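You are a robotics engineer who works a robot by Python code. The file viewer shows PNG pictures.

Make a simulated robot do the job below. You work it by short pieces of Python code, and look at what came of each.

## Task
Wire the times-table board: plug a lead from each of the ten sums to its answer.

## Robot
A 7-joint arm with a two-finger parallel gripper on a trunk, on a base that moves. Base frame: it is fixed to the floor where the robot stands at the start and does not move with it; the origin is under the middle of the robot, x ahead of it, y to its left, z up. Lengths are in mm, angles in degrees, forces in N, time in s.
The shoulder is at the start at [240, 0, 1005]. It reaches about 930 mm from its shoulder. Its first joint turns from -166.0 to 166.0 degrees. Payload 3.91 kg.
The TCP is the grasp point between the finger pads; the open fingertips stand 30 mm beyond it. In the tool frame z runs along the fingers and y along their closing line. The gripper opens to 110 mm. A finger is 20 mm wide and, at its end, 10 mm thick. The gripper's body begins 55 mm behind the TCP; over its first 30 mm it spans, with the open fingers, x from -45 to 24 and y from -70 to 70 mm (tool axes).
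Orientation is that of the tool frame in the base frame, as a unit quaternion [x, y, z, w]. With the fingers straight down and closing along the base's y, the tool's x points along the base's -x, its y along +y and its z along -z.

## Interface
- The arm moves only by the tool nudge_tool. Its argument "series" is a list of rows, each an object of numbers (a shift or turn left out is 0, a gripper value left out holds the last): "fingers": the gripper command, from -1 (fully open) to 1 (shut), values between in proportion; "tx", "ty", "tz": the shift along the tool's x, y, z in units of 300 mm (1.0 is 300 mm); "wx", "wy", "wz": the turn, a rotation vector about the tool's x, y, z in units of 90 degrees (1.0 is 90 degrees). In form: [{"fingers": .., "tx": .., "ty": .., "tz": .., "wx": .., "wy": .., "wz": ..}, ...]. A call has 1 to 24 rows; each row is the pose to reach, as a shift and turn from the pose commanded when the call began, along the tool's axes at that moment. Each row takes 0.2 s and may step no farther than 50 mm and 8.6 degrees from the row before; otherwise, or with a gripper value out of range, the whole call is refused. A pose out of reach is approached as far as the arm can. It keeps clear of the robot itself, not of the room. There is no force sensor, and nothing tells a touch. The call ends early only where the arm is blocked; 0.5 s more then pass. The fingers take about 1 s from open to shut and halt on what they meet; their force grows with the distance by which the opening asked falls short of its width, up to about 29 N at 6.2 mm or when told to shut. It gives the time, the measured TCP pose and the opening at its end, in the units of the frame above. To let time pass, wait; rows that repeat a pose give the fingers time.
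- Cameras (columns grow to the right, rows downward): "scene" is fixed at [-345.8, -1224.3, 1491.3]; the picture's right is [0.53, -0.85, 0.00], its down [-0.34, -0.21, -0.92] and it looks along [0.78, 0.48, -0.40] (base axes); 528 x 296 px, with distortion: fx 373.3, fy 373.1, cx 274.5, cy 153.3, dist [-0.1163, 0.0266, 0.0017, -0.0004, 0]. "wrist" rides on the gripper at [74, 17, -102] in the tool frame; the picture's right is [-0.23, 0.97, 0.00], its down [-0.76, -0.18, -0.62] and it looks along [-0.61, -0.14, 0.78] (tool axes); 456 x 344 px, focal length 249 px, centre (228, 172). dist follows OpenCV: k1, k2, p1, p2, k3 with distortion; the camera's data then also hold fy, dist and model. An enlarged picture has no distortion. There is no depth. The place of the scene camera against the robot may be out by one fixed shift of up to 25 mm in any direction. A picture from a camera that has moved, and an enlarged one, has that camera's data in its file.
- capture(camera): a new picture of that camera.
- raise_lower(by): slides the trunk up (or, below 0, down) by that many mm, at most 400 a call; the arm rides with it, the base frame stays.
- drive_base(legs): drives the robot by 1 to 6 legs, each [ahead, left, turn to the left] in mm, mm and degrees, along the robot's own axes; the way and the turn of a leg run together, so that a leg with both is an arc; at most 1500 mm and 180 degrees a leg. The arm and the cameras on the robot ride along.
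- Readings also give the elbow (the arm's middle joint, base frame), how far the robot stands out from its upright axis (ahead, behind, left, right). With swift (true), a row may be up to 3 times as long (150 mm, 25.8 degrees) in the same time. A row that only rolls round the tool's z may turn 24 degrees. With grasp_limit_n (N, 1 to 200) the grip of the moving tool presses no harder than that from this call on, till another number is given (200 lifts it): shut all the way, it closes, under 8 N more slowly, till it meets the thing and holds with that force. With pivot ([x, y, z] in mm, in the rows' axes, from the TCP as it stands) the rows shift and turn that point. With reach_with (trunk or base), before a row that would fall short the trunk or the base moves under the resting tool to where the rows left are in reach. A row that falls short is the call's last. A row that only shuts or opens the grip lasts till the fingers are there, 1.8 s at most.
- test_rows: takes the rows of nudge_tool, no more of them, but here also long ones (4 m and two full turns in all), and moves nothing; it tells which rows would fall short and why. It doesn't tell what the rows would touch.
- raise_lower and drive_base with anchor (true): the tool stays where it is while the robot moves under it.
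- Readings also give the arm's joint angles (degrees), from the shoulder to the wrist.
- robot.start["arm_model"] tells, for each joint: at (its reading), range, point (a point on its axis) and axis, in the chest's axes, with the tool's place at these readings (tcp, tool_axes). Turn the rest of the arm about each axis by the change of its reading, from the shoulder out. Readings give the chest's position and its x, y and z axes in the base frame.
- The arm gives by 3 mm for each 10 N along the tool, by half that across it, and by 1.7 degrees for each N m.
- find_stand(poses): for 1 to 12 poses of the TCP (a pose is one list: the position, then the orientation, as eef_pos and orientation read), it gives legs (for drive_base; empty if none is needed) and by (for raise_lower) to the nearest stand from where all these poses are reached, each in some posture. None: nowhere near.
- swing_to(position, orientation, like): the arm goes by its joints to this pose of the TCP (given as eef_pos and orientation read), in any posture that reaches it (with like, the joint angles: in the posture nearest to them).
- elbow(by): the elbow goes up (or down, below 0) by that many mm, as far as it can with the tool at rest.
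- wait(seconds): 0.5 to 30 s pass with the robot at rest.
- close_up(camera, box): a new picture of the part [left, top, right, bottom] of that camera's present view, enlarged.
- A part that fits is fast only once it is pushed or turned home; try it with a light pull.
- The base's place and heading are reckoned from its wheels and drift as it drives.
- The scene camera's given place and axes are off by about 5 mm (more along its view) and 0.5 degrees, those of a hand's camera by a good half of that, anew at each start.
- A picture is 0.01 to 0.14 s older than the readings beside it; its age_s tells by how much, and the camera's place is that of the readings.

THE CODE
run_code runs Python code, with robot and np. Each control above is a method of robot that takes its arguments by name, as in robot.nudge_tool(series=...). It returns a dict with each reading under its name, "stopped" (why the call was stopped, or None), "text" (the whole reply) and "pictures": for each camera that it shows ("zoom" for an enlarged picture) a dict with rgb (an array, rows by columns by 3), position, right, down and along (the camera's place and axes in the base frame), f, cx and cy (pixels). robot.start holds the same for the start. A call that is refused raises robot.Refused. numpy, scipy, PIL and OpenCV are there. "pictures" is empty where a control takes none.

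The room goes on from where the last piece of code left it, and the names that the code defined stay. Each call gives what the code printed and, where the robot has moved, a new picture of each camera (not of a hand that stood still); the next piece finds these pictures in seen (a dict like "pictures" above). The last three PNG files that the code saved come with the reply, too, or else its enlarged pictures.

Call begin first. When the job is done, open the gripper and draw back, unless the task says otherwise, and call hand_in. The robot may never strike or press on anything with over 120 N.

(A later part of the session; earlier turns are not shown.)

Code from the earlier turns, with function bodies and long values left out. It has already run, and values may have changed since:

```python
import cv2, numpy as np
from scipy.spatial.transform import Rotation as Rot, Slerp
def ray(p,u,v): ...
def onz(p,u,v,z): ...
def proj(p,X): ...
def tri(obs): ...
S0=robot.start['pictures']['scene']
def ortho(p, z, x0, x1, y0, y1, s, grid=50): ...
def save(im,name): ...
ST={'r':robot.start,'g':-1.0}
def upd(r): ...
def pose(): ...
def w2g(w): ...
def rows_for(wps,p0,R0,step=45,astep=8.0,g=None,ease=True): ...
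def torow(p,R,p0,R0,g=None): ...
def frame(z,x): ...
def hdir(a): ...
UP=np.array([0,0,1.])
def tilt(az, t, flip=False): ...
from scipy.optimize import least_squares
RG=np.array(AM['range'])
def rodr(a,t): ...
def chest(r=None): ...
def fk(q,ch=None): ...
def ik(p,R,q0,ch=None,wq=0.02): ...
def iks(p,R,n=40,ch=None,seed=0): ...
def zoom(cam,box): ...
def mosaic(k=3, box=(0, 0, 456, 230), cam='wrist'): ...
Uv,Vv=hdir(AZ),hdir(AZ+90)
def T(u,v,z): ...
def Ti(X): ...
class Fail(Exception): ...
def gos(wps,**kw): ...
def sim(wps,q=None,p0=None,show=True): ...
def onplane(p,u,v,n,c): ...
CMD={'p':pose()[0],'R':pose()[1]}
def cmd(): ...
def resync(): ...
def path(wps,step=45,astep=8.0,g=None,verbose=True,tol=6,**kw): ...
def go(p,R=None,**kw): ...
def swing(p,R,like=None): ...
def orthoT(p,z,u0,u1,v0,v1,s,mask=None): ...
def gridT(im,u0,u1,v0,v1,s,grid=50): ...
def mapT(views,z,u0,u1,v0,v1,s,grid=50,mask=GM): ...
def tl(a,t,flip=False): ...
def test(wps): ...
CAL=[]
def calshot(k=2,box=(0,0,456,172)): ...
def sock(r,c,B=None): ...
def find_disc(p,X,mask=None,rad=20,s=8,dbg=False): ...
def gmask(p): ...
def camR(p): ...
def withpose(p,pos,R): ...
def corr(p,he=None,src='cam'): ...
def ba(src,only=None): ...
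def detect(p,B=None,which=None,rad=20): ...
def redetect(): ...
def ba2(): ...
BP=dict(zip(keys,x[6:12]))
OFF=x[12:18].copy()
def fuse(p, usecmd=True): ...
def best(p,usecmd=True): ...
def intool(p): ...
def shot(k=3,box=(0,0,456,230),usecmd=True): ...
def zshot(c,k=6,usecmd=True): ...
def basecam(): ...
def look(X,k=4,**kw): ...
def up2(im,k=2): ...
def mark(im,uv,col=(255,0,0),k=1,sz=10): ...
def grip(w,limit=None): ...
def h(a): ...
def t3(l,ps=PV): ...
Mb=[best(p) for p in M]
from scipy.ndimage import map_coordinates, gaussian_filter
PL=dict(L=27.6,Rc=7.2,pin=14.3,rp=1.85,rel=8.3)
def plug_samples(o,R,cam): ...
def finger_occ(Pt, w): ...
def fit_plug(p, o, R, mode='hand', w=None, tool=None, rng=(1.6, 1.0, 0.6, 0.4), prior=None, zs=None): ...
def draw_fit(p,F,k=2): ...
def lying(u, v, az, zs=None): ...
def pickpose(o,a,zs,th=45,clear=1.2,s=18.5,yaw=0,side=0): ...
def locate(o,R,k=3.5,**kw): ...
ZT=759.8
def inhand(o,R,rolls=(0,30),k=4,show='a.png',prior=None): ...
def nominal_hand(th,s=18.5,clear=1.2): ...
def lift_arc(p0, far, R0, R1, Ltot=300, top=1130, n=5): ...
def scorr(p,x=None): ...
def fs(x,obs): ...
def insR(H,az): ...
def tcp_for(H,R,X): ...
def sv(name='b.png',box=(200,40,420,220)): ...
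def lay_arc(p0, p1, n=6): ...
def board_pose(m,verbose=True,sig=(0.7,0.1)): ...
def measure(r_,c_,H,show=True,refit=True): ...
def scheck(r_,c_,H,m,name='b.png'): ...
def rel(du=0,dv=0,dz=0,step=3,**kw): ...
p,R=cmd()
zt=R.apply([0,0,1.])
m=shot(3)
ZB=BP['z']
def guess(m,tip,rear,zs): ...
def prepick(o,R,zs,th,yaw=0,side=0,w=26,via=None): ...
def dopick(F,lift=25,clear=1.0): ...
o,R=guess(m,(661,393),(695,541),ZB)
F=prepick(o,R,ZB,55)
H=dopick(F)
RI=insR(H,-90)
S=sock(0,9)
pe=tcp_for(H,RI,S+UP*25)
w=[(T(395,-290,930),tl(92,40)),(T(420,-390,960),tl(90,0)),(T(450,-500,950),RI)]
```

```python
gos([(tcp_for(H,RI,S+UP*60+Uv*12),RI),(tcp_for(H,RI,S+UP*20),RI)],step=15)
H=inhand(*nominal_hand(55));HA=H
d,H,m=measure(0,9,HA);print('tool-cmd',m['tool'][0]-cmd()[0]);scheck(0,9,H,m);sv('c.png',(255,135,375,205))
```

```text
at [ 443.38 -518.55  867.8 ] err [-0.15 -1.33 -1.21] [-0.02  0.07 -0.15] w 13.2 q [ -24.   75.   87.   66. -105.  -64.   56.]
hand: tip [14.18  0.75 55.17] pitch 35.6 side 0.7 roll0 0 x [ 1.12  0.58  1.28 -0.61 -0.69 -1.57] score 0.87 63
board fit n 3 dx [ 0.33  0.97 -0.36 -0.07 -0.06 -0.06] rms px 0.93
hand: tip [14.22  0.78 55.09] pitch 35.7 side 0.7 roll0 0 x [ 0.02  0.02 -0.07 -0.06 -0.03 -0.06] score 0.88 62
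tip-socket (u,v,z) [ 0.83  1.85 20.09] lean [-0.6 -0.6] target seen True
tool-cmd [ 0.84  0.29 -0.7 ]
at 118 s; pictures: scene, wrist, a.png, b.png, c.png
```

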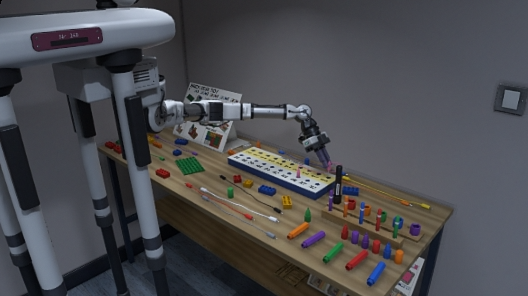

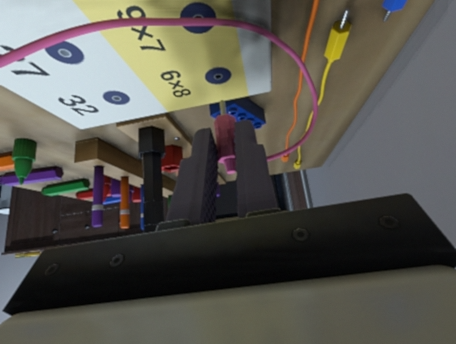

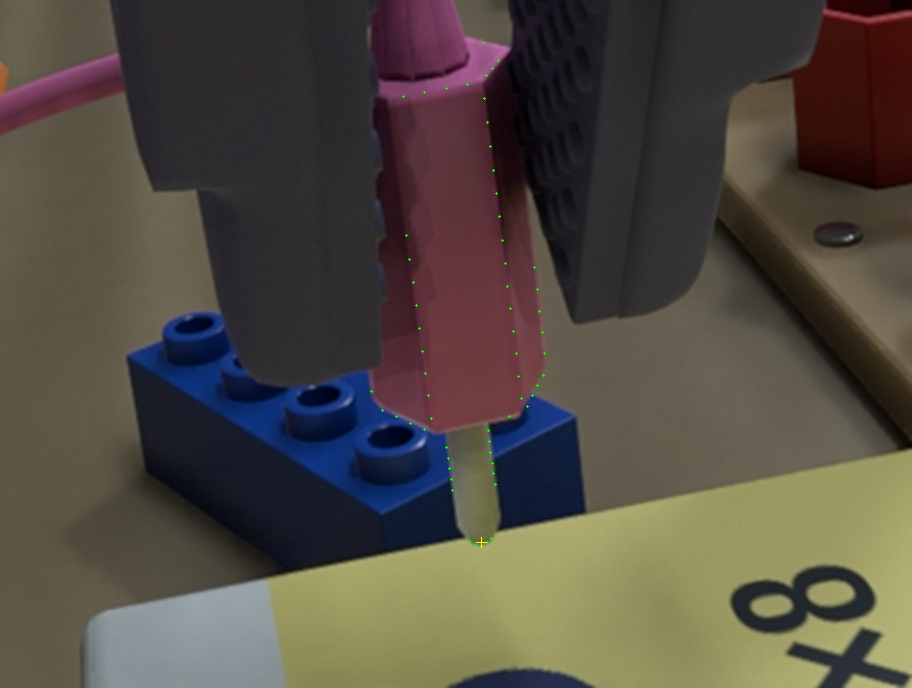

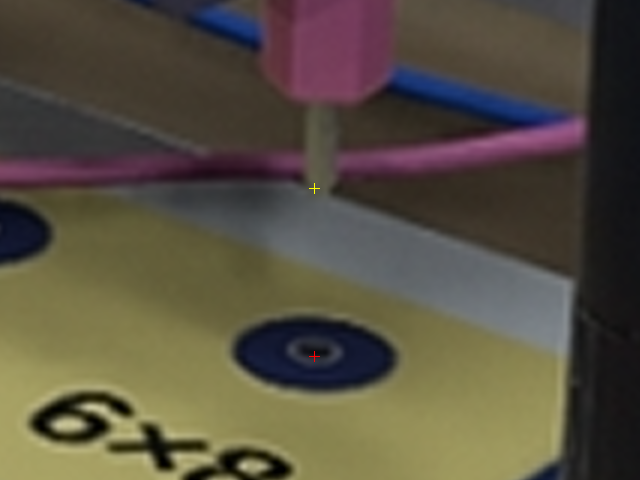

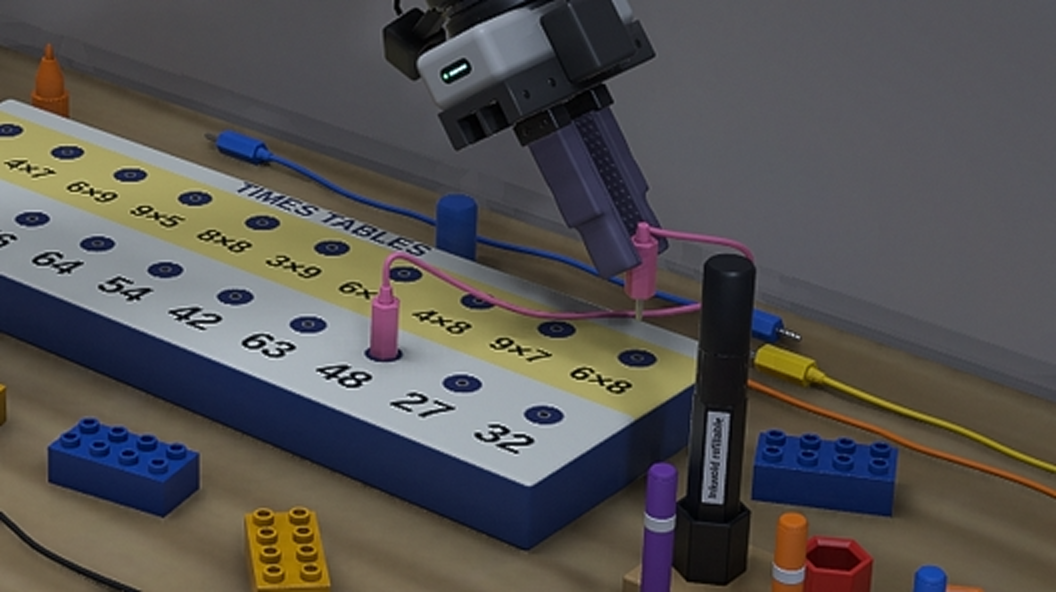

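```python
def scene_shift(H,m,S,name='b.png',inserted=False):
    pt,Rt=m['tool'];o=pt+Rt.apply(H['o']);R=Rt*H['R'];tip=pt+Rt.apply(H['tip'])
    c=proj(scorr(S0),(S+tip)/2+UP*6)[0];z=scorr(zoom('scene',[c[0]-44,c[1]-24.67,c[0]+44,c[1]+24.67]))
    img=gaussian_filter(z['rgb'].astype(float),(0.5,0.5,0))
    view=tip-z['position'];view/=np.linalg.norm(view);es=np.cross(view,UP);es/=np.linalg.norm(es)
    ax=R.apply([0,0,1.]);ds=np.arange(-3,3.01,0.05)
    def samp(X): 
        uv=proj(z,X);return np.stack([map_coordinates(img[...,k],[uv[:,1],uv[:,0]],order=1,mode='nearest') for k in range(3)],-1)
    def edge(X): return np.minimum(np.linalg.norm(samp(X+es*0.5)-samp(X-es*0.5),axis=1),60)
    pin=np.array([tip-ax*t for t in np.arange(2.5,11.6,0.7)]);pin=pin[pin[:,2]>S[2]+1.5]
    an=np.radians(np.arange(6)*60);V=R.apply(np.stack([np.cos(an),np.sin(an),0*an],1)*PL['Rc'])
    vl,vr=V[np.argmin(V@es)],V[np.argmax(V@es)];body=np.array([o-ax*t for t in np.arange(0.7,5,0.7)])
    sp=np.array([np.sqrt(edge(pin+es*(d-1.8))*edge(pin+es*(d+1.8))).mean() if len(pin) else 0 for d in ds])
    sb=np.array([(edge(body+vl+es*d).mean()+edge(body+vr+es*d).mean())/2 for d in ds])
    dl=ds[np.argmax(sp+0.5*sb)]
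    if name:
        im=up2(z['rgb'],5);mark(im,proj(z,S),(255,0,0),5);mark(im,proj(z,tip),(255,255,0),5,6);mark(im,proj(z,tip+es*dl),(0,255,0),5)
        cc=((proj(z,(S+tip)/2+UP*8)[0]+0.5)*5).astype(int);save(im[max(cc[1]-190,0):cc[1]+170,max(cc[0]-240,0):cc[0]+240],name)
    los=tip-m['position'];los/=np.linalg.norm(los);t=dl/(los@es)
    print('scene: pin',ds[np.argmax(sp)].round(2),sp.max().round(),'body',ds[np.argmax(sb)].round(2),sb.max().round(),'-> along sight',round(t,2))
    return t,los,sp.max()
def shiftH(H,v):
    H=dict(H);H['o']=H['o']+v;H['tip']=H['tip']+v;return H
def measure2(r_,c_,HA,use_scene=True):
    d,H,m=measure(r_,c_,HA)
    if use_scene:
        t,los,q=scene_shift(H,m,sock(r_,c_))
        if q>8 and abs(t)<3.5:
            d=d+los*t*0.85;H=shiftH(H,m['tool'][1].inv().apply(los*t*0.85))
        print('   => tip-socket',np.array([d@Uv,d@Vv,d[2]]),'tool-cmd',m['tool'][0]-cmd()[0])
    return d,H,m
d,H,m=measure2(0,9,HA)
go(cmd()[0]-d+UP*4,step=8,verbose=False)
d,H,m=measure2(0,9,HA)
```

```text
board fit n 2 dx [ 0.06 -0.   -0.97  0.01 -0.02  0.01] rms px 0.08
hand: tip [14.21  0.78 55.07] pitch 35.6 side 0.7 roll0 0 x [ 0.03  0.02 -0.1  -0.01 -0.02 -0.02] score 0.9 62
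tip-socket (u,v,z) [ 0.69  0.91 19.48] lean [-0.6 -0.6] target seen True
scene: pin -0.1 24.0 body -0.25 33.0 -> along sight -0.31
   => tip-socket [ 0.72  1.13 19.62] tool-cmd [ 0.58 -0.68 -1.31]
no sockets
hand: tip [14.16  0.73 55.12] pitch 35.7 side 0.8 roll0 0 x [-0.04 -0.04 -0.04 -0.09 -0.08  0.33] score 0.95 63
tip-socket (u,v,z) [-1.06 -0.06  5.53] lean [-0.6 -0.5] target seen False
scene: pin -0.7 14.0 body -0.6 37.0 -> along sight -1.0
   => tip-socket [-0.95  0.66  5.97] tool-cmd [-0.28 -0.27  0.34]
at 118 s; pictures: scene, wrist, a.png, b.png
```

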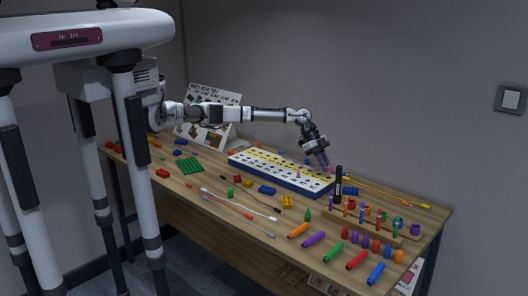

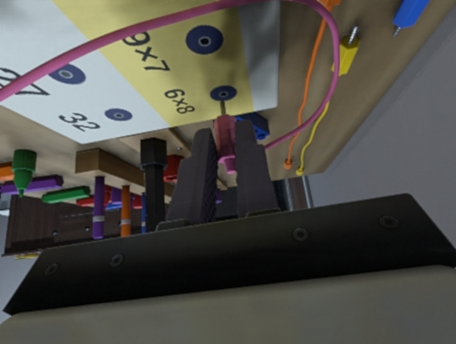

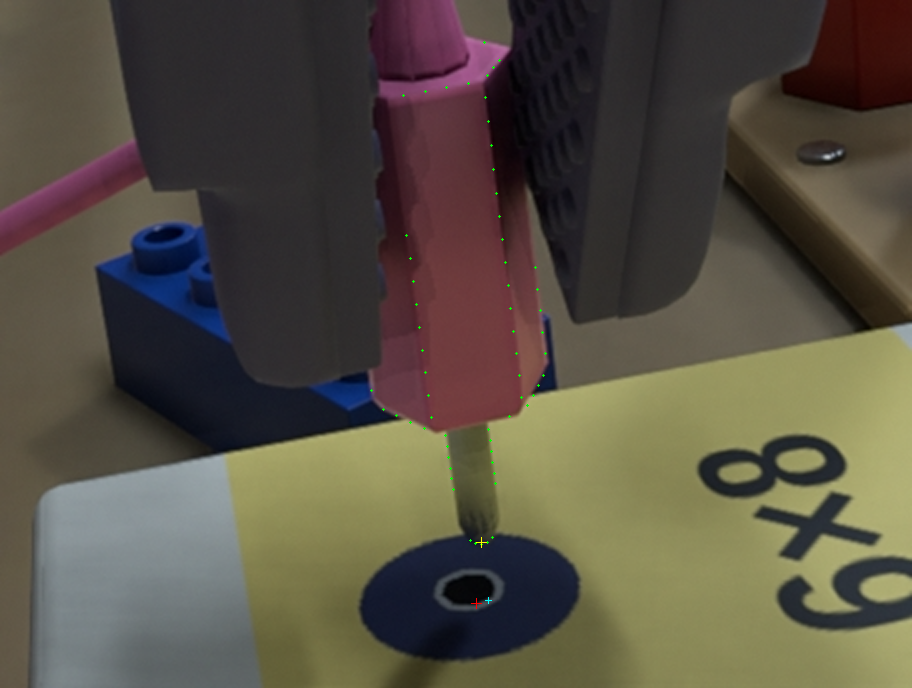

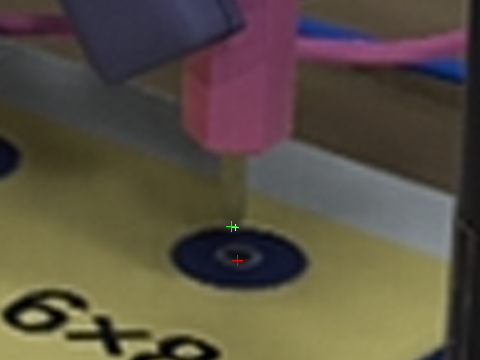

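```python
def find_disc(p,X,mask=None,rad=20,s=8,dbg=False,R0=9.0):
    img=p.get('_f')
    if img is None: img=p['_f']=gaussian_filter(p['rgb'].astype(np.float32),(0.6,0.6,0))
    an=np.radians(np.arange(0,360,5));dirs=np.stack([np.cos(an),np.sin(an),0*an],1);c=np.array(X,float);Hh,Ww=img.shape[:2]
    for span in (4.5,1.8):
        rs=np.arange(R0-span-1.6,R0+span+1.61,0.1)
        uv=proj(p,(c+dirs[:,None]*rs[None,:,None]).reshape(-1,3))
        ok=((uv>1).all(1)&(uv[:,0]<Ww-2)&(uv[:,1]<Hh-2)).reshape(len(an),-1).all(1)
        col=np.stack([map_coordinates(img[...,k],[uv[:,1],uv[:,0]],order=1,mode='nearest') for k in range(3)],-1).reshape(len(an),-1,3)
        g=(col[...,0]+col[...,1])/2
        gi,go_=g[:,:-24],g[:,24:];ci=col[:,:-24];co=col[:,24:]
        navy=(ci[...,2]>ci[...,0]*1.25+2)&(ci[...,2]>ci[...,1]*1.15)&(ci[...,0]>ci[...,2]*0.25)
        light=(go_>gi*1.6)&(co[...,1]>co[...,0]*0.85)&(co[...,1]>co[...,2]*0.85)
        gr=(g[:,16:-8]-g[:,8:-16])*(navy&light)
        j=gr.argmax(1);good=ok&(gr.max(1)>5)
        pts=[]
        for i in np.where(good)[0]:
            a,b=gi[i,j[i]],go_[i,j[i]];seg=g[i,j[i]:j[i]+25];k=np.argmax(seg>(a+b)/2)
            if k==0: continue
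            fr=((a+b)/2-seg[k-1])/(seg[k]-seg[k-1]);pts.append(c[:2]+dirs[i,:2]*(rs[j[i]+k-1]+0.1*fr))
        if len(pts)<26: return None
        pts=np.array(pts)
        s_=least_squares(lambda x:np.r_[np.linalg.norm(pts-x[:2],axis=1)-x[2],(x[2]-R0)*1.0],np.r_[c[:2],R0],loss='cauchy',f_scale=0.3)
        c=np.r_[s_.x[:2],c[2]];inl=abs(s_.fun[:-1])<0.5
    if inl.sum()<30 or abs(s_.x[2]-R0)>0.6: return None
    return c,2*s_.x[2],int(inl.sum())
for p in (m,corr(CAL[3]),corr(CAL[10])):
    p.pop('_f',None);print([(a,b,np.round(Ti(X)-Ti(sock(a,b)),1)[:2].tolist()) for a,b,uv,X in detect(p)])
d,H,m=measure2(0,9,HA)
```

```text
[(0, 8, [0.3, -1.0]), (0, 9, [0.2, -1.5]), (1, 8, [-0.2, -1.1]), (1, 9, [-0.4, -1.4])]
[(0, 3, [0.1, 0.1]), (0, 4, [0.1, 0.2]), (0, 5, [-0.0, 0.5]), (0, 6, [-0.1, 0.6]), (0, 7, [-0.0, 0.2]), (1, 3, [0.4, 0.2]), (1, 4, [0.3, 0.2]), (1, 5, [0.2, 0.6]), (1, 6, [0.2, 0.8]), (1, 7, [0.2, 1.1]), (1, 8, [0.0, 1.2])]
[(0, 2, [-0.5, 1.4]), (0, 3, [-0.5, 1.3]), (0, 4, [-0.6, 0.8]), (1, 1, [-1.0, 1.7]), (1, 2, [-1.0, 1.5]), (1, 3, [-1.1, 1.3]), (1, 4, [-1.2, 0.9])]
board fit n 3 dx [-0.31  0.48 -0.6   0.05 -0.01 -0.01] rms px 0.13
hand: tip [14.2   0.75 55.1 ] pitch 35.8 side 0.8 roll0 0 x [-0.02 -0.04 -0.05 -0.18 -0.12  0.39] score 0.95 64
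tip-socket (u,v,z) [-1.43  0.46  4.91] lean [-0.6 -0.4] target seen True
scene: pin -0.0 15.0 body 0.1 36.0 -> along sight 0.08
   => tip-socket [-1.44  0.4   4.87] tool-cmd [-0.59  0.22 -0.26]
at 118 s; pictures: a.png, b.png
```

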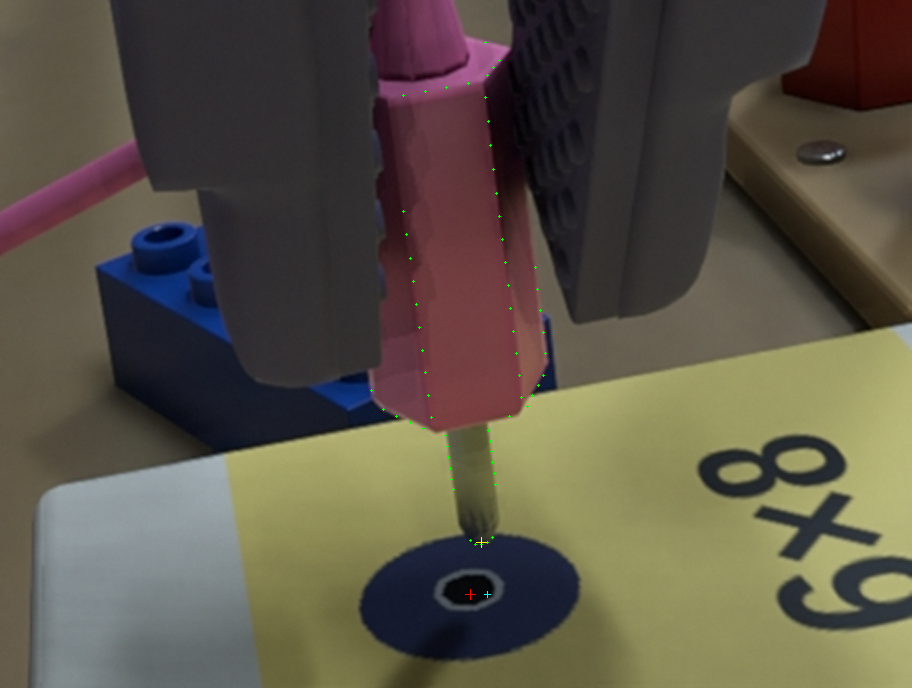

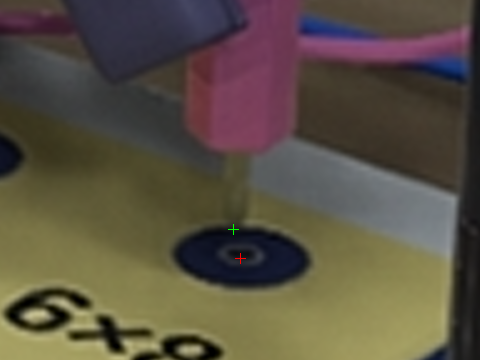

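```python
import io,contextlib
def quiet(f,*a,**k):
    b=io.StringIO()
    with contextlib.redirect_stdout(b): r=f(*a,**k)
    return r,b.getvalue()
def uvz(d): return np.array([d@Uv,d@Vv,d[2]])
def meas(r_,c_,HA,scene=True):
    (d,H,m),txt=quiet(measure2,r_,c_,HA,scene)
    L=txt.split('\n');n=L[0][:13];sc=[l for l in L if l.startswith('scene')];ts=[l for l in L if l.startswith('tip-s')][0]
    print(' ',uvz(d),'|',n,'| hand',H['tip'],round(H['score'],2),ts[ts.index('lean'):],'|',sc[0][7:] if sc else '','| lag',round((m['tool'][0]-cmd()[0])[2],1))
    if 'no sockets' in txt: print('   (no sockets seen)')
    return d,H,m
def align(r_,c_,HA,hz=1.8,tol=0.5,scene=True,n=6):
    for i in range(n):
        d,H,m=meas(r_,c_,HA,scene)
        e=np.hypot(*d[:2])
        if e<tol and d[2]<hz+1.3: return d,H,m
        tz=hz if d[2]<9 else 5.0
        g=1.0 if d[2]>9 else 0.8
        go(cmd()[0]-np.r_[d[:2]*g,d[2]-tz],step=8 if d[2]>9 else 3,verbose=False)
    d,H,m=meas(r_,c_,HA,scene)
    if np.hypot(*d[:2])>0.9: raise Fail('not aligned')
    return d,H,m
def push(r_,c_,HA,d,H,m):
    lag0=(m['tool'][0]-cmd()[0])[2];z0=cmd()[0][2]-d[2]   # commanded z at which the tip is level with the board
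    go(cmd()[0]-np.r_[d[:2]*0.6,d[2]+6],step=2,verbose=False,tol=12)
    d,H,m=meas(r_,c_,HA,False)
    if d[2]>-2.6: raise Fail('pin did not enter')
    for depth in (13,18.3,19.8,21.3):
        p=cmd()[0];p[2]=z0-depth;go(p,step=2,verbose=False,tol=13)
        d,H,m=meas(r_,c_,HA,False)
        if d[2]<-13.0 and depth>19: break
    if d[2]>-13.0: raise Fail('not home')
    dh=d[2];zh=z0+dh
    p=cmd()[0];p[2]=zh+1.3;go(p,step=2,verbose=False,tol=13)
    d,H,m=meas(r_,c_,HA,False)
    print('home depth',round(dh,2),'after pull',round(d[2],2))
    if d[2]>dh+0.7: raise Fail('came up at the pull')
    p[2]=zh-0.8;go(p,step=3,verbose=False,tol=13)
def release(w=26,back=60,up=25):
    grip(w);p,R=cmd();zt=R.apply([0,0,1.])
    gos([(p-zt*25,R)],step=10,verbose=False);gos([(p-zt*back+UP*up,R)],step=20,verbose=False)
d,H,m=align(0,9,HA)
push(0,9,HA,d,H,m)
```

```text
[-1.44  0.41  4.86] | board fit n 3 | hand [14.19  0.74 55.16] 0.92 lean [-0.6 -0.4] target seen True | pin -0.0 15.0 body 0.1 36.0 -> along sight 0.08 | lag -0.3
  [ 0.04 -0.36  2.19] | board fit n 3 | hand [14.19  0.75 54.96] 0.85 lean [-0.4 -0.3] target seen True | pin -0.25 16.0 body -0.15 33.0 -> along sight -0.23 | lag -0.0
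  [-0.03 -0.83 -4.55] | board fit n 3 | hand [13.67  0.63 55.33] 0.76 lean [-0.8 -1.6] target seen True |  | lag 1.4
  [-0.02 -0.74 -8.53] | board fit n 3 | hand [13.71  0.56 55.19] 0.6 lean [-0.9 -1.9] target seen True |  | lag 4.2
  [  0.09  -0.54 -13.37] | board fit n 2 | hand [13.94  0.54 55.05] 0.58 lean [-0.9 -1.2] target seen False |  | lag 4.7
  [  0.13  -0.65 -13.82] | board fit n 2 | hand [13.86  0.59 55.05] 0.56 lean [-0.8 -1.6] target seen False |  | lag 5.7
  [  0.19  -0.41 -13.6 ] | board fit n 2 | hand [13.93  0.55 55.03] 0.54 lean [-0.9 -1. ] target seen False |  | lag -1.2
home depth -13.82 after pull -13.6
at 124 s; pictures: scene, wrist, b.png, a.png
```

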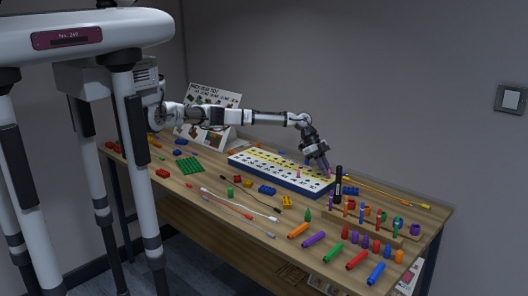

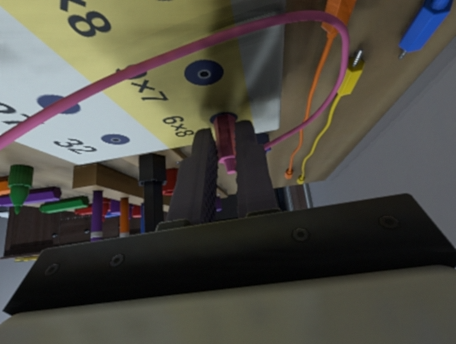

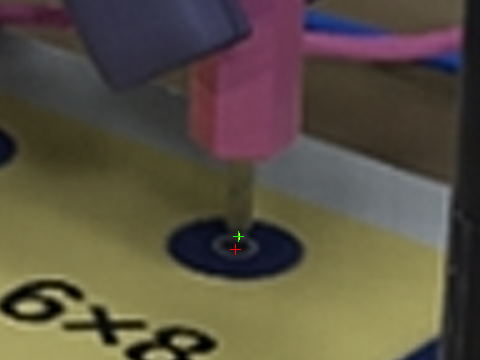

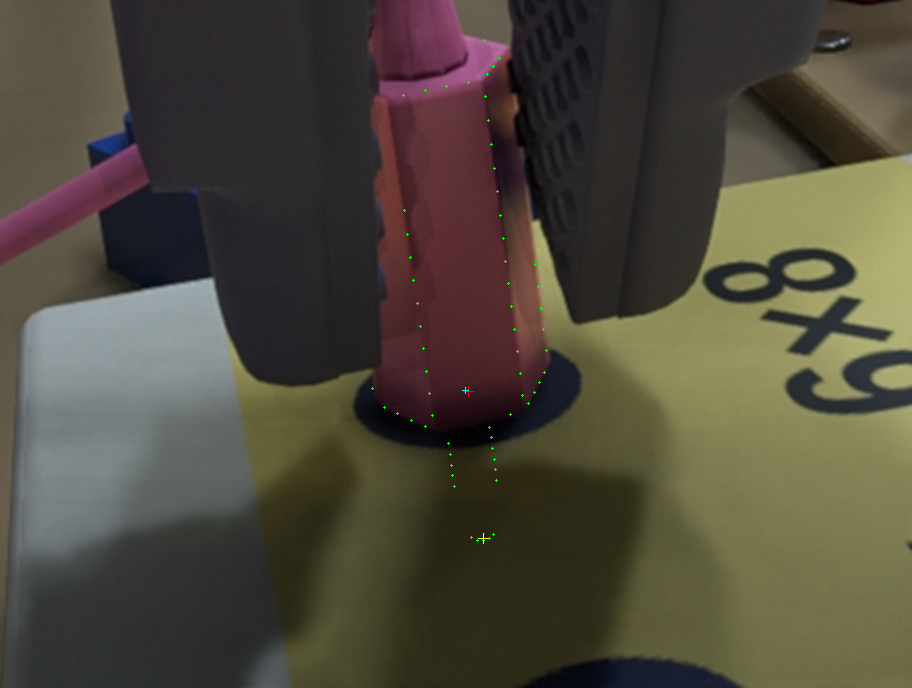

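```python
release()
w=[(T(430,-450,980),tl(90,-10)),(T(440,-520,960),tl(90,38))];sim(w);test(w);gos(w)
m=shot(3);m,_=board_pose(m);save(m['rgb'],'c.png')
go(T(440,-640,1000),tl(80,38));m2=shot(3)
GM2=np.ones((688,1368),np.uint8)
cv2.fillPoly(GM2,[np.array([[410,688],[495,485],[545,395],[600,385],[630,460],[610,675],[750,655],[735,350],[805,345],[840,420],[900,615],[1235,572],[1368,688]])],0)
save(mapT([m,m2],ZB,290,630,-800,-260,2.2,mask=GM2),'a.png');sv('b.png',(255,135,375,205))
```

```text
width 25.7
sim err 0.1 margin 8 [  15.   94.  114.   33.  -85. -107.   46.] elbow [ 166. -415. 1170.]
2 every row is in reach
at [ 439.45 -519.27  959.8 ] err [-0.43  0.81 -0.2 ] [-0.24  0.26 -0.18] w 25.7 q [  15.   93.  112.   34.  -84. -108.   46.]
board fit n 8 dx [-0.19 -0.66 -0.39 -0.02  0.01  0.02] rms px 0.13
!! short: err [ 10.84  77.63 -26.7 ] 6.423114526620975 time_s: 130.9
eef_pos: [891.3, -709.8, 973.3]
orientation: [0.738, 0.592, 0.254, -0.202]
width: 25.7
joint angles: [28.0, 90.1, 112.8, 12.6, -80.8, -107.0, 57.8]
elbow: [601.8, -588.3, 1152.0]
out of reach, approached as far as the arm can: row 2 (row 2: the arm is stretched; short by 40.0 mm and 3.0 degrees)
joints allow a turn about the tool's z of: [110.0, -230.0]
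trunk travel left (down, up): [-677.0, 6.0]
robot x, y, heading: [86.2, -310.5, -8.5]
stands out: [904.0, 340.0, 340.0, 465.0]
chest position: [229.2, -331.4, 1163.4]
chest axes: [[0.9889, -0.1488, 0.0], [0.1488, 0.9889, 0.0], [0.0, 0.0, 1.0]]
Traceback (most recent call last):
  File "code51", line 5, in <module>
    go(T(440,-640,1000),tl(80,38));m2=shot(3)
    ~~^^^^^^^^^^^^^^^^^^^^^^^^^^^^
  File "code13", line 25, in go
    if not path([(p,R)],**kw): raise Fail()
                               ^^^^^^^^^^^^
Fail
at 131 s; pictures: scene, wrist, c.png
```

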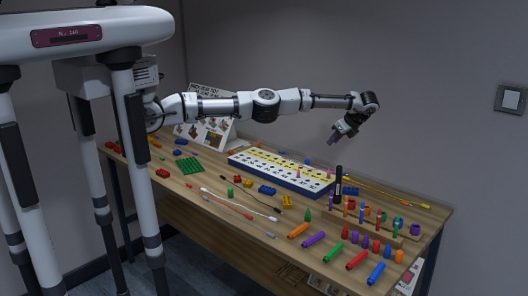

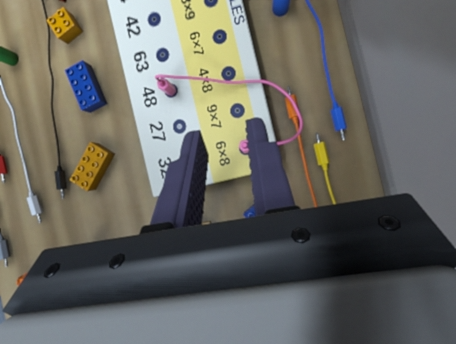

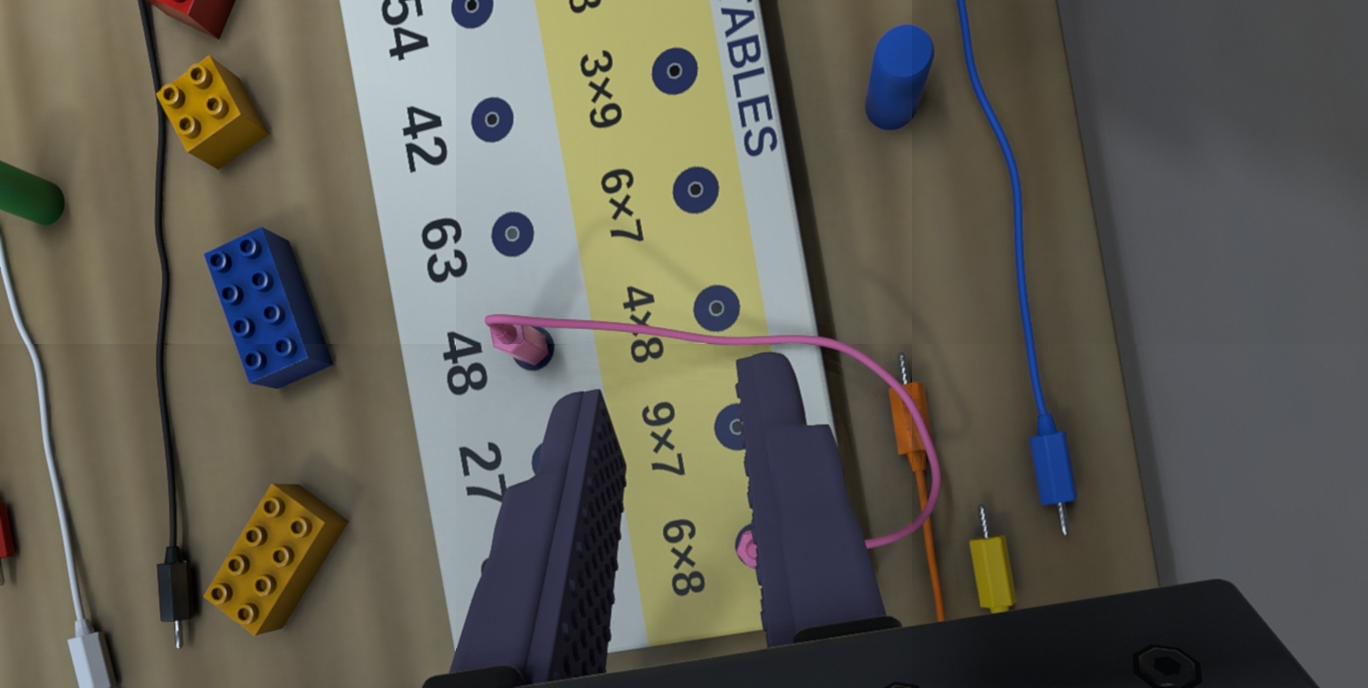

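```python
def check(wps):
    p0,R0=cmd();pts=rows_for(wps,p0,R0,4000,45)
    r=robot.test_rows(series=[torow(np.array(p,float),R,p0,R0) for p,R in pts[:24]])
    ok='every row is in reach' in r['text']
    if not ok: print('TEST',len(pts),r['text'])
    return ok
def gos(wps,**kw):
    p0,R0=cmd()
    big=any(np.linalg.norm(np.array(p)-p0)>35 or np.degrees((R*R0.inv()).magnitude())>8 for p,R in wps)
    if big and not check(wps): raise Fail('would fall short; not moved')
    if not path(wps,**kw): raise Fail()
def go(p,R=None,**kw): gos([(p,cmd()[1] if R is None else R)],**kw)
print('cap top',Ti(tri([(m,903,52),(Mb[0],800,165),(Mb[5],148,375)])[0]),'base',Ti(onz(m,889,108,ZT)),Ti(onz(Mb[0],799,194,ZT)))
print('orange tip',Ti(tri([(Mb[0],293,288),(Mb[1],253,16)])[0]),Ti(onz(Mb[0],348,310,ZT)))
print('green cap',Ti(tri([(Mb[1],785,629),(Mb[3],751,497)])[0]))
print('green tip',Ti(onz(Mb[4],632,484,ZT)),Ti(onplane(Mb[4],622,506,Vv,Ti(onz(Mb[4],632,484,ZT))[1])))
print('refill top',Ti(onplane(Mb[4],667,388,Vv,Ti(onz(Mb[4],680,365,ZT+25))[1])))
for nm,uv in dict(yellowL=(983,506),orangeL=(902,353),blueR=(1064,535)).items(): print(nm,Ti(onz(m,*uv,766)))
print('table back',[Ti(onz(m,*uv,ZT)) for uv in [(1058,20),(1100,260),(1155,570)]])
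print('wall/floor',[Ti(onz(Mb[5],*uv,0)) for uv in [(1292,222),(1366,182)]])
print('loop',[Ti(onz(m,*uv,ZB+8)) for uv in [(720,341),(820,341),(900,392),(936,480),(900,538)]])
```

```text
cap top [ 531.07 -368.23  793.46] base [ 528.68 -370.27  759.8 ] [ 530.43 -367.98  759.8 ]
orange tip [526.23 -73.76 809.99] [525.52 -75.98 759.8 ]
green cap [ 127.24 -311.23  804.39]
green tip [ 182.59 -627.81  759.8 ] [ 181.65 -627.81  798.42]
refill top [ 247.53 -674.46  852.55]
yellowL [ 535.12 -542.03  766.  ]
orangeL [ 514.59 -473.41  766.  ]
blueR [ 564.   -559.41  766.  ]
table back [array([ 599.88, -352.7 ,  759.8 ]), array([ 598.93, -451.93,  759.8 ]), array([ 597.98, -580.44,  759.8 ])]
wall/floor [array([  627.87, -1486.16,     0.  ]), array([  660.79, -1586.03,     0.  ])]
loop [array([ 443.32, -460.42,  803.38]), array([ 479.95, -468.45,  803.38]), array([ 504.96, -493.05,  803.38]), array([ 511.81, -527.37,  803.38]), array([ 495.39, -546.1 ,  803.38])]
at 131 s; pictures: none, as the robot has not moved
```

```python
go(T(330,-400,1050),tl(100,10))
def simc(wps,ch,q,pp):
    for w_ in wps:
        worst=0;mm=999
        for p,R in rows_for([w_],pp[0],pp[1],40,8):
            q,e=ik(p,R,q,ch,wq=0.05);worst=max(worst,e);mm=min(mm,np.min(np.minimum(q-RG[:,0],RG[:,1]-q)))
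        pts=fk(q,ch)[2];print(Ti(w_[0]).round(),'err',round(worst,1),'margin',round(mm),q.round(),'elbow',Ti(pts[3]).round(),'wrist',Ti(pts[5]).round());pp=w_
    return q
c,C=chest();sh=Uv*40-Vv*360;chR=(c+sh,C);q=np.array(ST['r']['joint angles']);pp=(cmd()[0]+sh,cmd()[1])
print('yellow');simc([(T(520,-590,900),tl(80,45)),(T(532,-589,789),tl(80,45)),(T(525,-700,1000),tl(80,25)),(T(515,-860,1160),tl(80,-10)),(T(420,-760,1290),tl(110,-20))],chR,q,pp)
print('orange');simc([(T(400,-760,1050),tl(180,0)),(T(450,-800,950),tl(-110,20)),(T(500,-815,900),tl(-80,45)),(T(500,-815,789),tl(-80,45)),(T(500,-900,800),tl(-80,45)),(T(500,-800,1000),tl(-85,30)),(T(500,-630,1160),tl(-100,10)),(T(420,-560,1250),tl(-150,-10))],chR,q,pp)
```

```text
at [ 328.77 -402.85 1050.6 ] err [-1.66 -2.62  0.6 ] [-0.02 -0.16 -0.12] w 25.7 q [ -32.  107.   92.   95. -103.  -96.   18.]
yellow
[ 520. -590.  900.] err 0.0 margin 18 [-20.  97. 122.  66. -73. -90.  53.] elbow [ 215. -553. 1187.] wrist [ 495. -733. 1045.]
[ 532. -589.  789.] err 0.0 margin 22 [-14.  84. 125.  50. -69. -83.  54.] elbow [ 220. -593. 1105.] wrist [ 507. -732.  934.]
[ 525. -700. 1000.] err 0.0 margin 20 [-17. 102. 107.  61. -87. -95.  59.] elbow [ 216. -578. 1226.] wrist [ 510. -785. 1186.]
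[ 515. -860. 1160.] err 0.0 margin 14 [  -4.  106.   87.   37. -107. -101.   64.] elbow [ 214. -660. 1265.] wrist [ 521. -825. 1362.]
[ 420. -760. 1290.] err 0.0 margin 8 [ -36.  116.   72.   73. -120.  -95.   23.] elbow [ 144. -487. 1328.] wrist [ 396. -694. 1483.]
orange
[ 400. -760. 1050.] err 0.0 margin 15 [ -35.  109.   95.   92. -109.  -85.  -55.] elbow [ 167. -484. 1276.] wrist [ 400. -760. 1255.]
[ 450. -800.  950.] err 0.0 margin 16 [ -28.   98.  103.   76. -120.  -72. -110.] elbow [ 198. -509. 1202.] wrist [ 474. -734. 1143.]
[ 500. -815.  900.] err 0.0 margin 29 [ -35.   84.  100.   74. -124.  -48. -122.] elbow [ 180. -475. 1116.] wrist [ 475. -672. 1045.]
[ 500. -815.  789.] err 0.0 margin 40 [ -31.   73.  102.   64. -123.  -46. -112.] elbow [ 178. -502. 1049.] wrist [ 475. -672.  934.]
[ 500. -900.  800.] err 0.0 margin 42 [ -22.   75.  102.   62. -122.  -41. -119.] elbow [ 200. -552. 1059.] wrist [ 475. -757.  945.]
[ 500. -800. 1000.] err 0.0 margin 25 [ -30.   99.  100.   72. -125.  -64. -127.] elbow [ 192. -498. 1211.] wrist [ 491. -698. 1178.]
[ 500. -630. 1160.] err 0.0 margin 10 [ -33.  114.   98.   55. -124.  -95. -102.] elbow [ 163. -497. 1303.] wrist [ 506. -595. 1362.]
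[ 420. -560. 1250.] err 0.0 margin 0 [ -54.  124.   84.   79. -114.  -96.  -58.] elbow [  70. -431. 1365.] wrist [ 389. -578. 1452.]
at 133 s; pictures: scene, wrist
```

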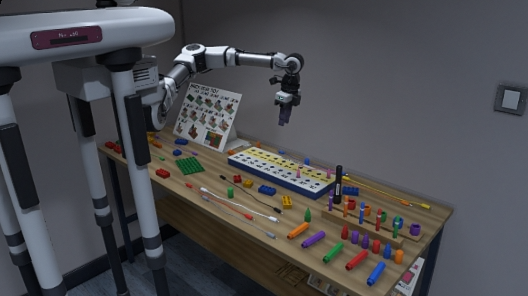

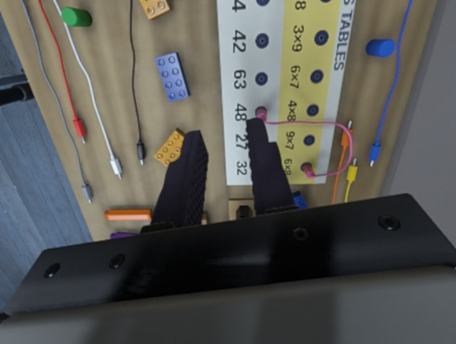

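```python
WT={'R':Rot.identity(),'t':np.zeros(3)}   # world = R*reported + t
def toW(p): return WT['R'].apply(np.array(p,float))+WT['t']
def pose():
    r=ST['r']; return toW(r['eef_pos']),WT['R']*Rot.from_quat(r['orientation'])
def chest(r=None):
    r=r or ST['r'];return toW(r['chest position']),WT['R'].as_matrix()@np.array(r['chest axes']).T
def zoom(cam,box):
    p=dict(robot.close_up(camera=cam,box=[float(b) for b in box])['pictures']['zoom'])
    return withpose(p,toW(p['position']),WT['R']*camR(p)) if cam=='wrist' else p
def swing(p,R,like=None):
    kw={} if like is None else dict(like=[float(x) for x in like])
    r=upd(robot.swing_to(position=[float(x) for x in WT['R'].inv().apply(np.array(p)-WT['t'])],orientation=[float(x) for x in (WT['R'].inv()*R).as_quat()],**kw))
    CMD['p'],CMD['R']=np.array(p,float),R;print('swung',Ti(pose()[0]),r['joint angles'])
    if r.get('stopped') or np.linalg.norm(pose()[0]-p)>6: resync();raise Fail()
def drive(legs):
    r=upd(robot.drive_base(legs=legs));resync();print(r['robot x, y, heading'],'base',Ti(toW(list(r['robot x, y, heading'][:2])+[0])),r['stands out'],r['stopped'])
def register():
    # planar shift of the reported frame, from the sockets
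    for it in range(3):
        m=shot(3,usecmd=False);ob=[]
        for off in [(0,0),(4,0),(-4,0),(0,4),(0,-4),(6,6),(-6,6),(6,-6),(-6,-6),(10,0),(-10,0),(0,10),(0,-10)]:
            o=detect(m,B=dict(BP,u=BP['u']+off[0],v=BP['v']+off[1]))
            if len(o)>len(ob): ob=o
            if len(ob)>=7: break
        if len(ob)<3: raise Fail('few sockets')
        A=np.array([o[3] for o in ob]);Bq=np.array([sock(o[0],o[1]) for o in ob]);ca,cb=A.mean(0),Bq.mean(0)
        a,b=A-ca,Bq-cb;ang=np.arctan2((a[:,0]*b[:,1]-a[:,1]*b[:,0]).sum(),(a[:,:2]*b[:,:2]).sum())
        dR=Rot.from_rotvec([0,0,ang]);dt=cb-dR.apply(ca);dt[2]=0
        WT['t']=dR.apply(WT['t'])+dt;WT['R']=dR*WT['R'];CMD['p']=dR.apply(CMD['p'])+dt;CMD['R']=dR*CMD['R']
        print('register n',len(ob),'shift',uvz(cb-ca),'turn',round(np.degrees(ang),2),'rms',(dR.apply(a)-b).std().round(2))
        if np.linalg.norm(cb-ca)<0.7: break
    m=shot(3,usecmd=False);m,_=board_pose(m);pt,Rt=m['tool'];p1,R1=fuse(m if False else dict(shot(3,(0,0,152,114),usecmd=False),**{}) ,False) if False else (pt,Rt)
    CMD['p'],CMD['R']=pt-OFF[:3],Rt
    return m
def clearance():
    pts=fk(ST['r']['joint angles'])[2];t=np.linspace(0,1,30)[:,None]
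    seg=np.concatenate([pts[1]+(pts[3]-pts[1])*t,pts[3]+(pts[5]-pts[3])*t,pts[5]+(pose()[0]-pose()[1].apply([0,0,55])-pts[5])*t]);q=Ti(seg)
    mk=np.sqrt((q[:,0]-339)**2+(q[:,1]+657)**2+np.maximum(q[:,2]-925,0)**2).min()
    tt=np.linspace(0,1,20);card=np.stack([378+172*tt,760+265*tt],1)
    cd=np.sqrt(((q[:,None,[0,2]]-card[None])**2).sum(-1).min(1)+np.maximum(25-q[:,1],0)**2).min()
    print('axis clearance: marker',round(mk),'card',round(cd),'wall',round(600-q[:,0].max()),'elbow',Ti(pts[3]).round())
go(T(400,-170,1090),tl(90,15))
drive([[35,-360,0]])
m=register();save(m['rgb'],'a.png');clearance()
```

```text
at [ 399.05 -170.9  1093.3 ] err [-1.08 -0.74  3.3 ] [0.01 0.18 0.19] w 25.7 q [-48. 109.  92.  82. -96. -99.  58.]
[74.2, -671.7, -8.1] base [-374.44 -651.82    0.  ] [869.0, 340.0, 340.0, 340.0] None
register n 8 shift [ 0.61 -1.72  0.  ] turn -0.07 rms 0.05
register n 8 shift [-0. -0.  0.] turn -0.0 rms 0.06
board fit n 8 dx [-0.05 -0.01 -0.25  0.   -0.   -0.  ] rms px 0.11
axis clearance: marker 271 card 586 wall 161 elbow [ 115. -413. 1276.]
at 138 s; pictures: scene, wrist, a.png
```

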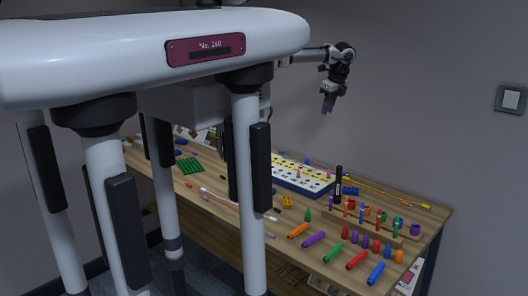

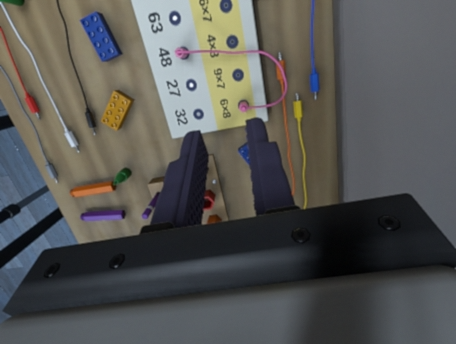

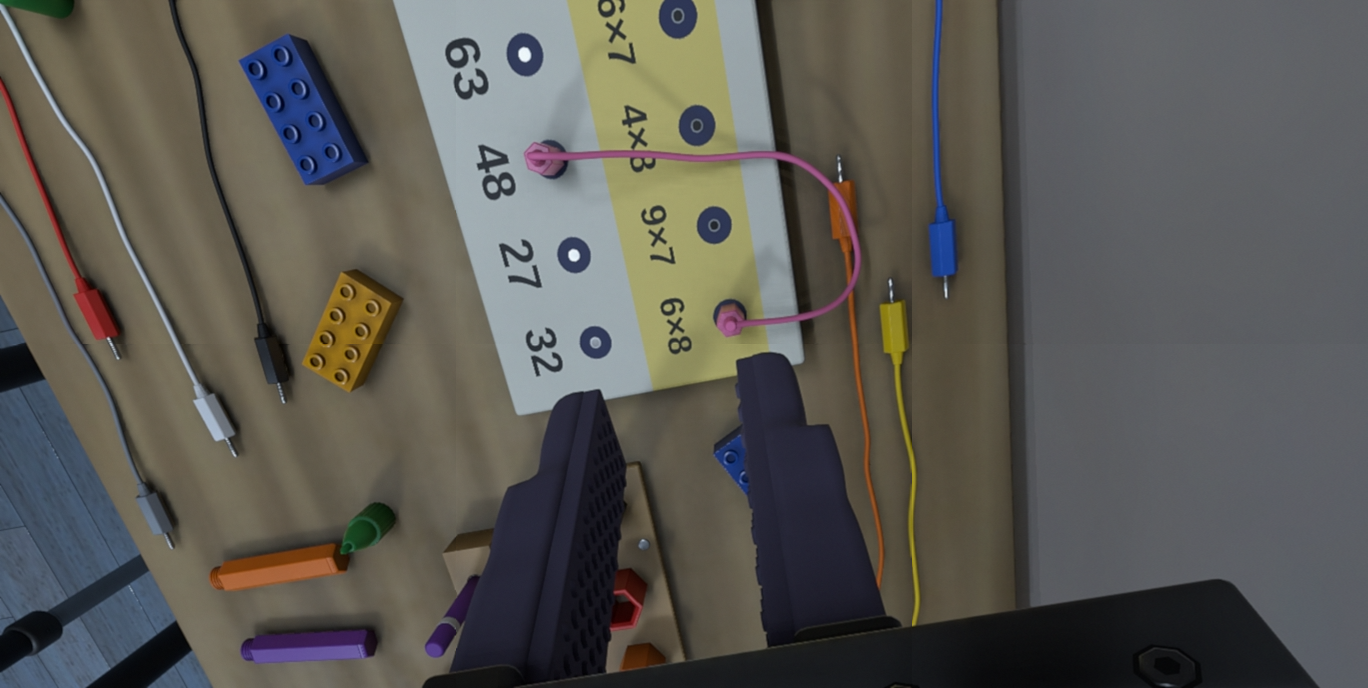

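```python
o,R=guess(m,(891,280),(897,364),ZT)
grip(22)
pp,RR=pickpose(o,R.apply([0,0,1]),ZT,45,yaw=-8)
gos([(T(500,-600,1000),tl(82,35)),(pp+UP*110,RR)]);clearance()
F=prepick(o,R,ZT,45,yaw=-8,w=22);clearance()
m=shot(3);save(m['rgb'],'c.png');sv('b.png',(280,100,456,230))
```

```text
guess [ 534.91 -542.92  766.04] 88.5 len 48.3
width 21.9
at [ 532.37 -590.35  901.7 ] err [ 0.55 -0.78  2.42] [ 0.13 -0.19  0.15] w 21.9 q [-19.  94. 117.  61. -69. -92.  56.]
axis clearance: marker 176 card 654 wall 74 elbow [ 216. -560. 1167.]
plug tip [ 534.18 -540.22  766.3 ] az 89.2 x [-0.12  2.75  0.25  0.08  0.12  0.75] score 0.9 96
axis clearance: marker 106 card 657 wall 74 elbow [ 219. -580. 1107.]
at 143 s; pictures: scene, wrist, a.png, c.png, b.png
```

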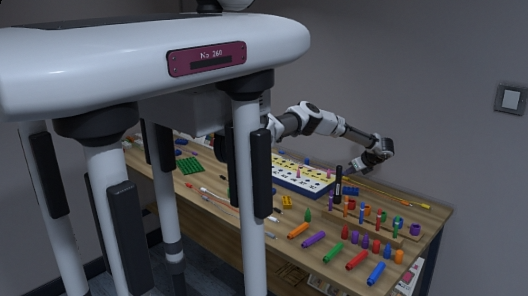

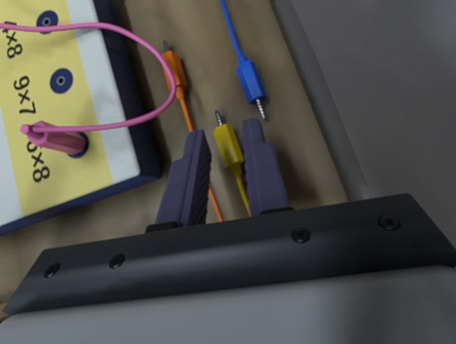

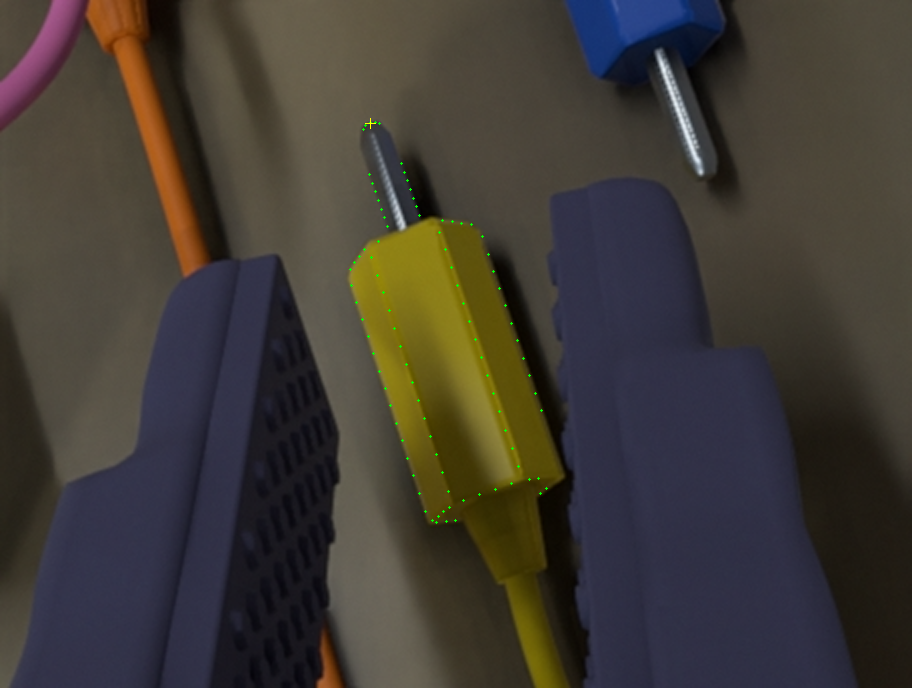

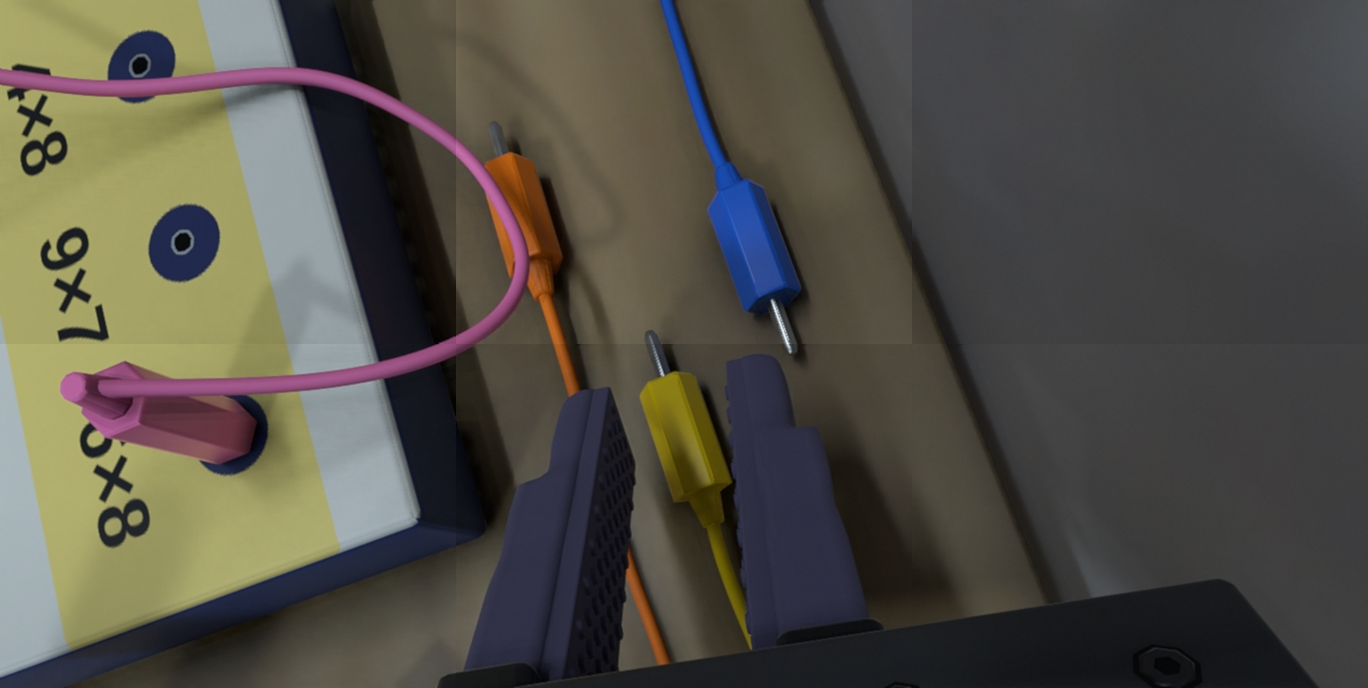

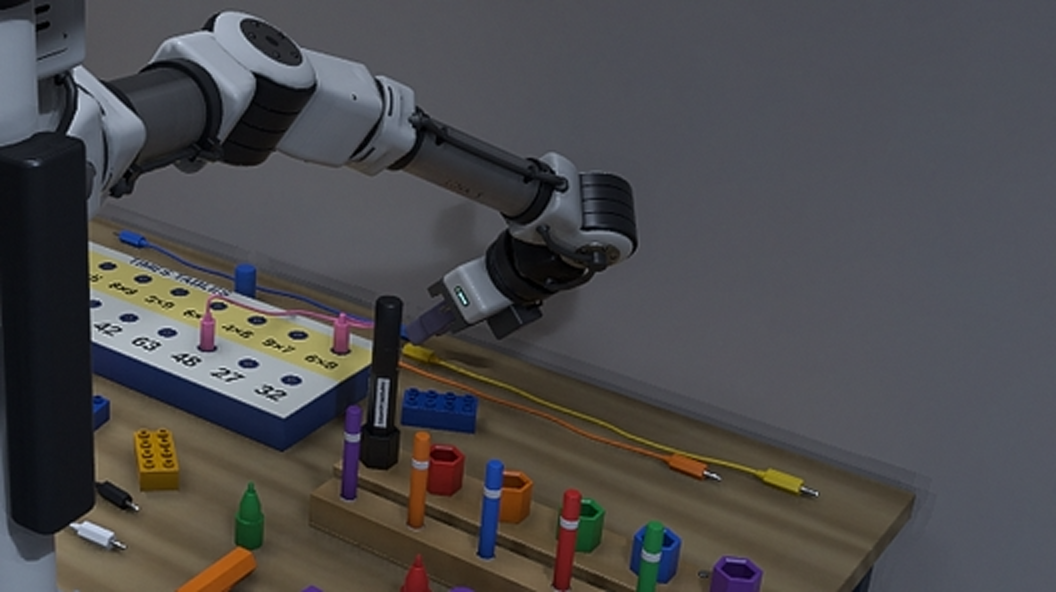

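```python
H=dopick(F);HA=H;clearance()
w=lift_arc(cmd()[0],T(520,-865,765),cmd()[1],tl(85,-12),top=1090)+[(T(510,-850,1160),tl(85,-15)),(T(480,-780,1235),tl(90,-20))]
print([Ti(a[0]).round().tolist() for a in w]);sim(w)
gos(w[:6],step=22);sv('b.png',(280,40,528,230))
```

```text
plug tip [ 534.66 -540.58  766.52] az 89.5 x [ 0.49 -0.45  0.32 -0.18  1.34  0.25] score 0.89 94
corner above surface 0.67 tip in tool [17.57 -4.14 49.81]
width 12.8
at [ 532.36 -587.11  814.6 ] err [ 1.14 -0.61  0.86] [-0.02  0.04 -0.25] w 12.8 q [-15.  87. 122.  53. -67. -87.  54.]
hand: tip [16.72  0.27 50.57] pitch 46.5 side 0.4 roll0 0 x [-0.3   0.17  1.21 -1.53 -0.4   0.39] score 0.88 60
axis clearance: marker 110 card 655 wall 74 elbow [ 219. -579. 1113.]
[[530.0, -624.0, 894.0], [528.0, -672.0, 961.0], [526.0, -725.0, 1016.0], [523.0, -787.0, 1061.0], [520.0, -865.0, 1090.0], [510.0, -850.0, 1160.0], [480.0, -780.0, 1235.0]]
sim err 0.0 margin 13 [ -22.  109.   74.   53. -113. -102.   50.] elbow [ 191. -551. 1279.]
at [ 508.87 -850.65 1158.7 ] err [-1.21 -0.46 -1.3 ] [-0.08 -0.2  -0.13] w 12.8 q [  -8.  106.   81.   42. -107.  -99.   57.]
at 153 s; pictures: scene, wrist, a.png, b.png
```

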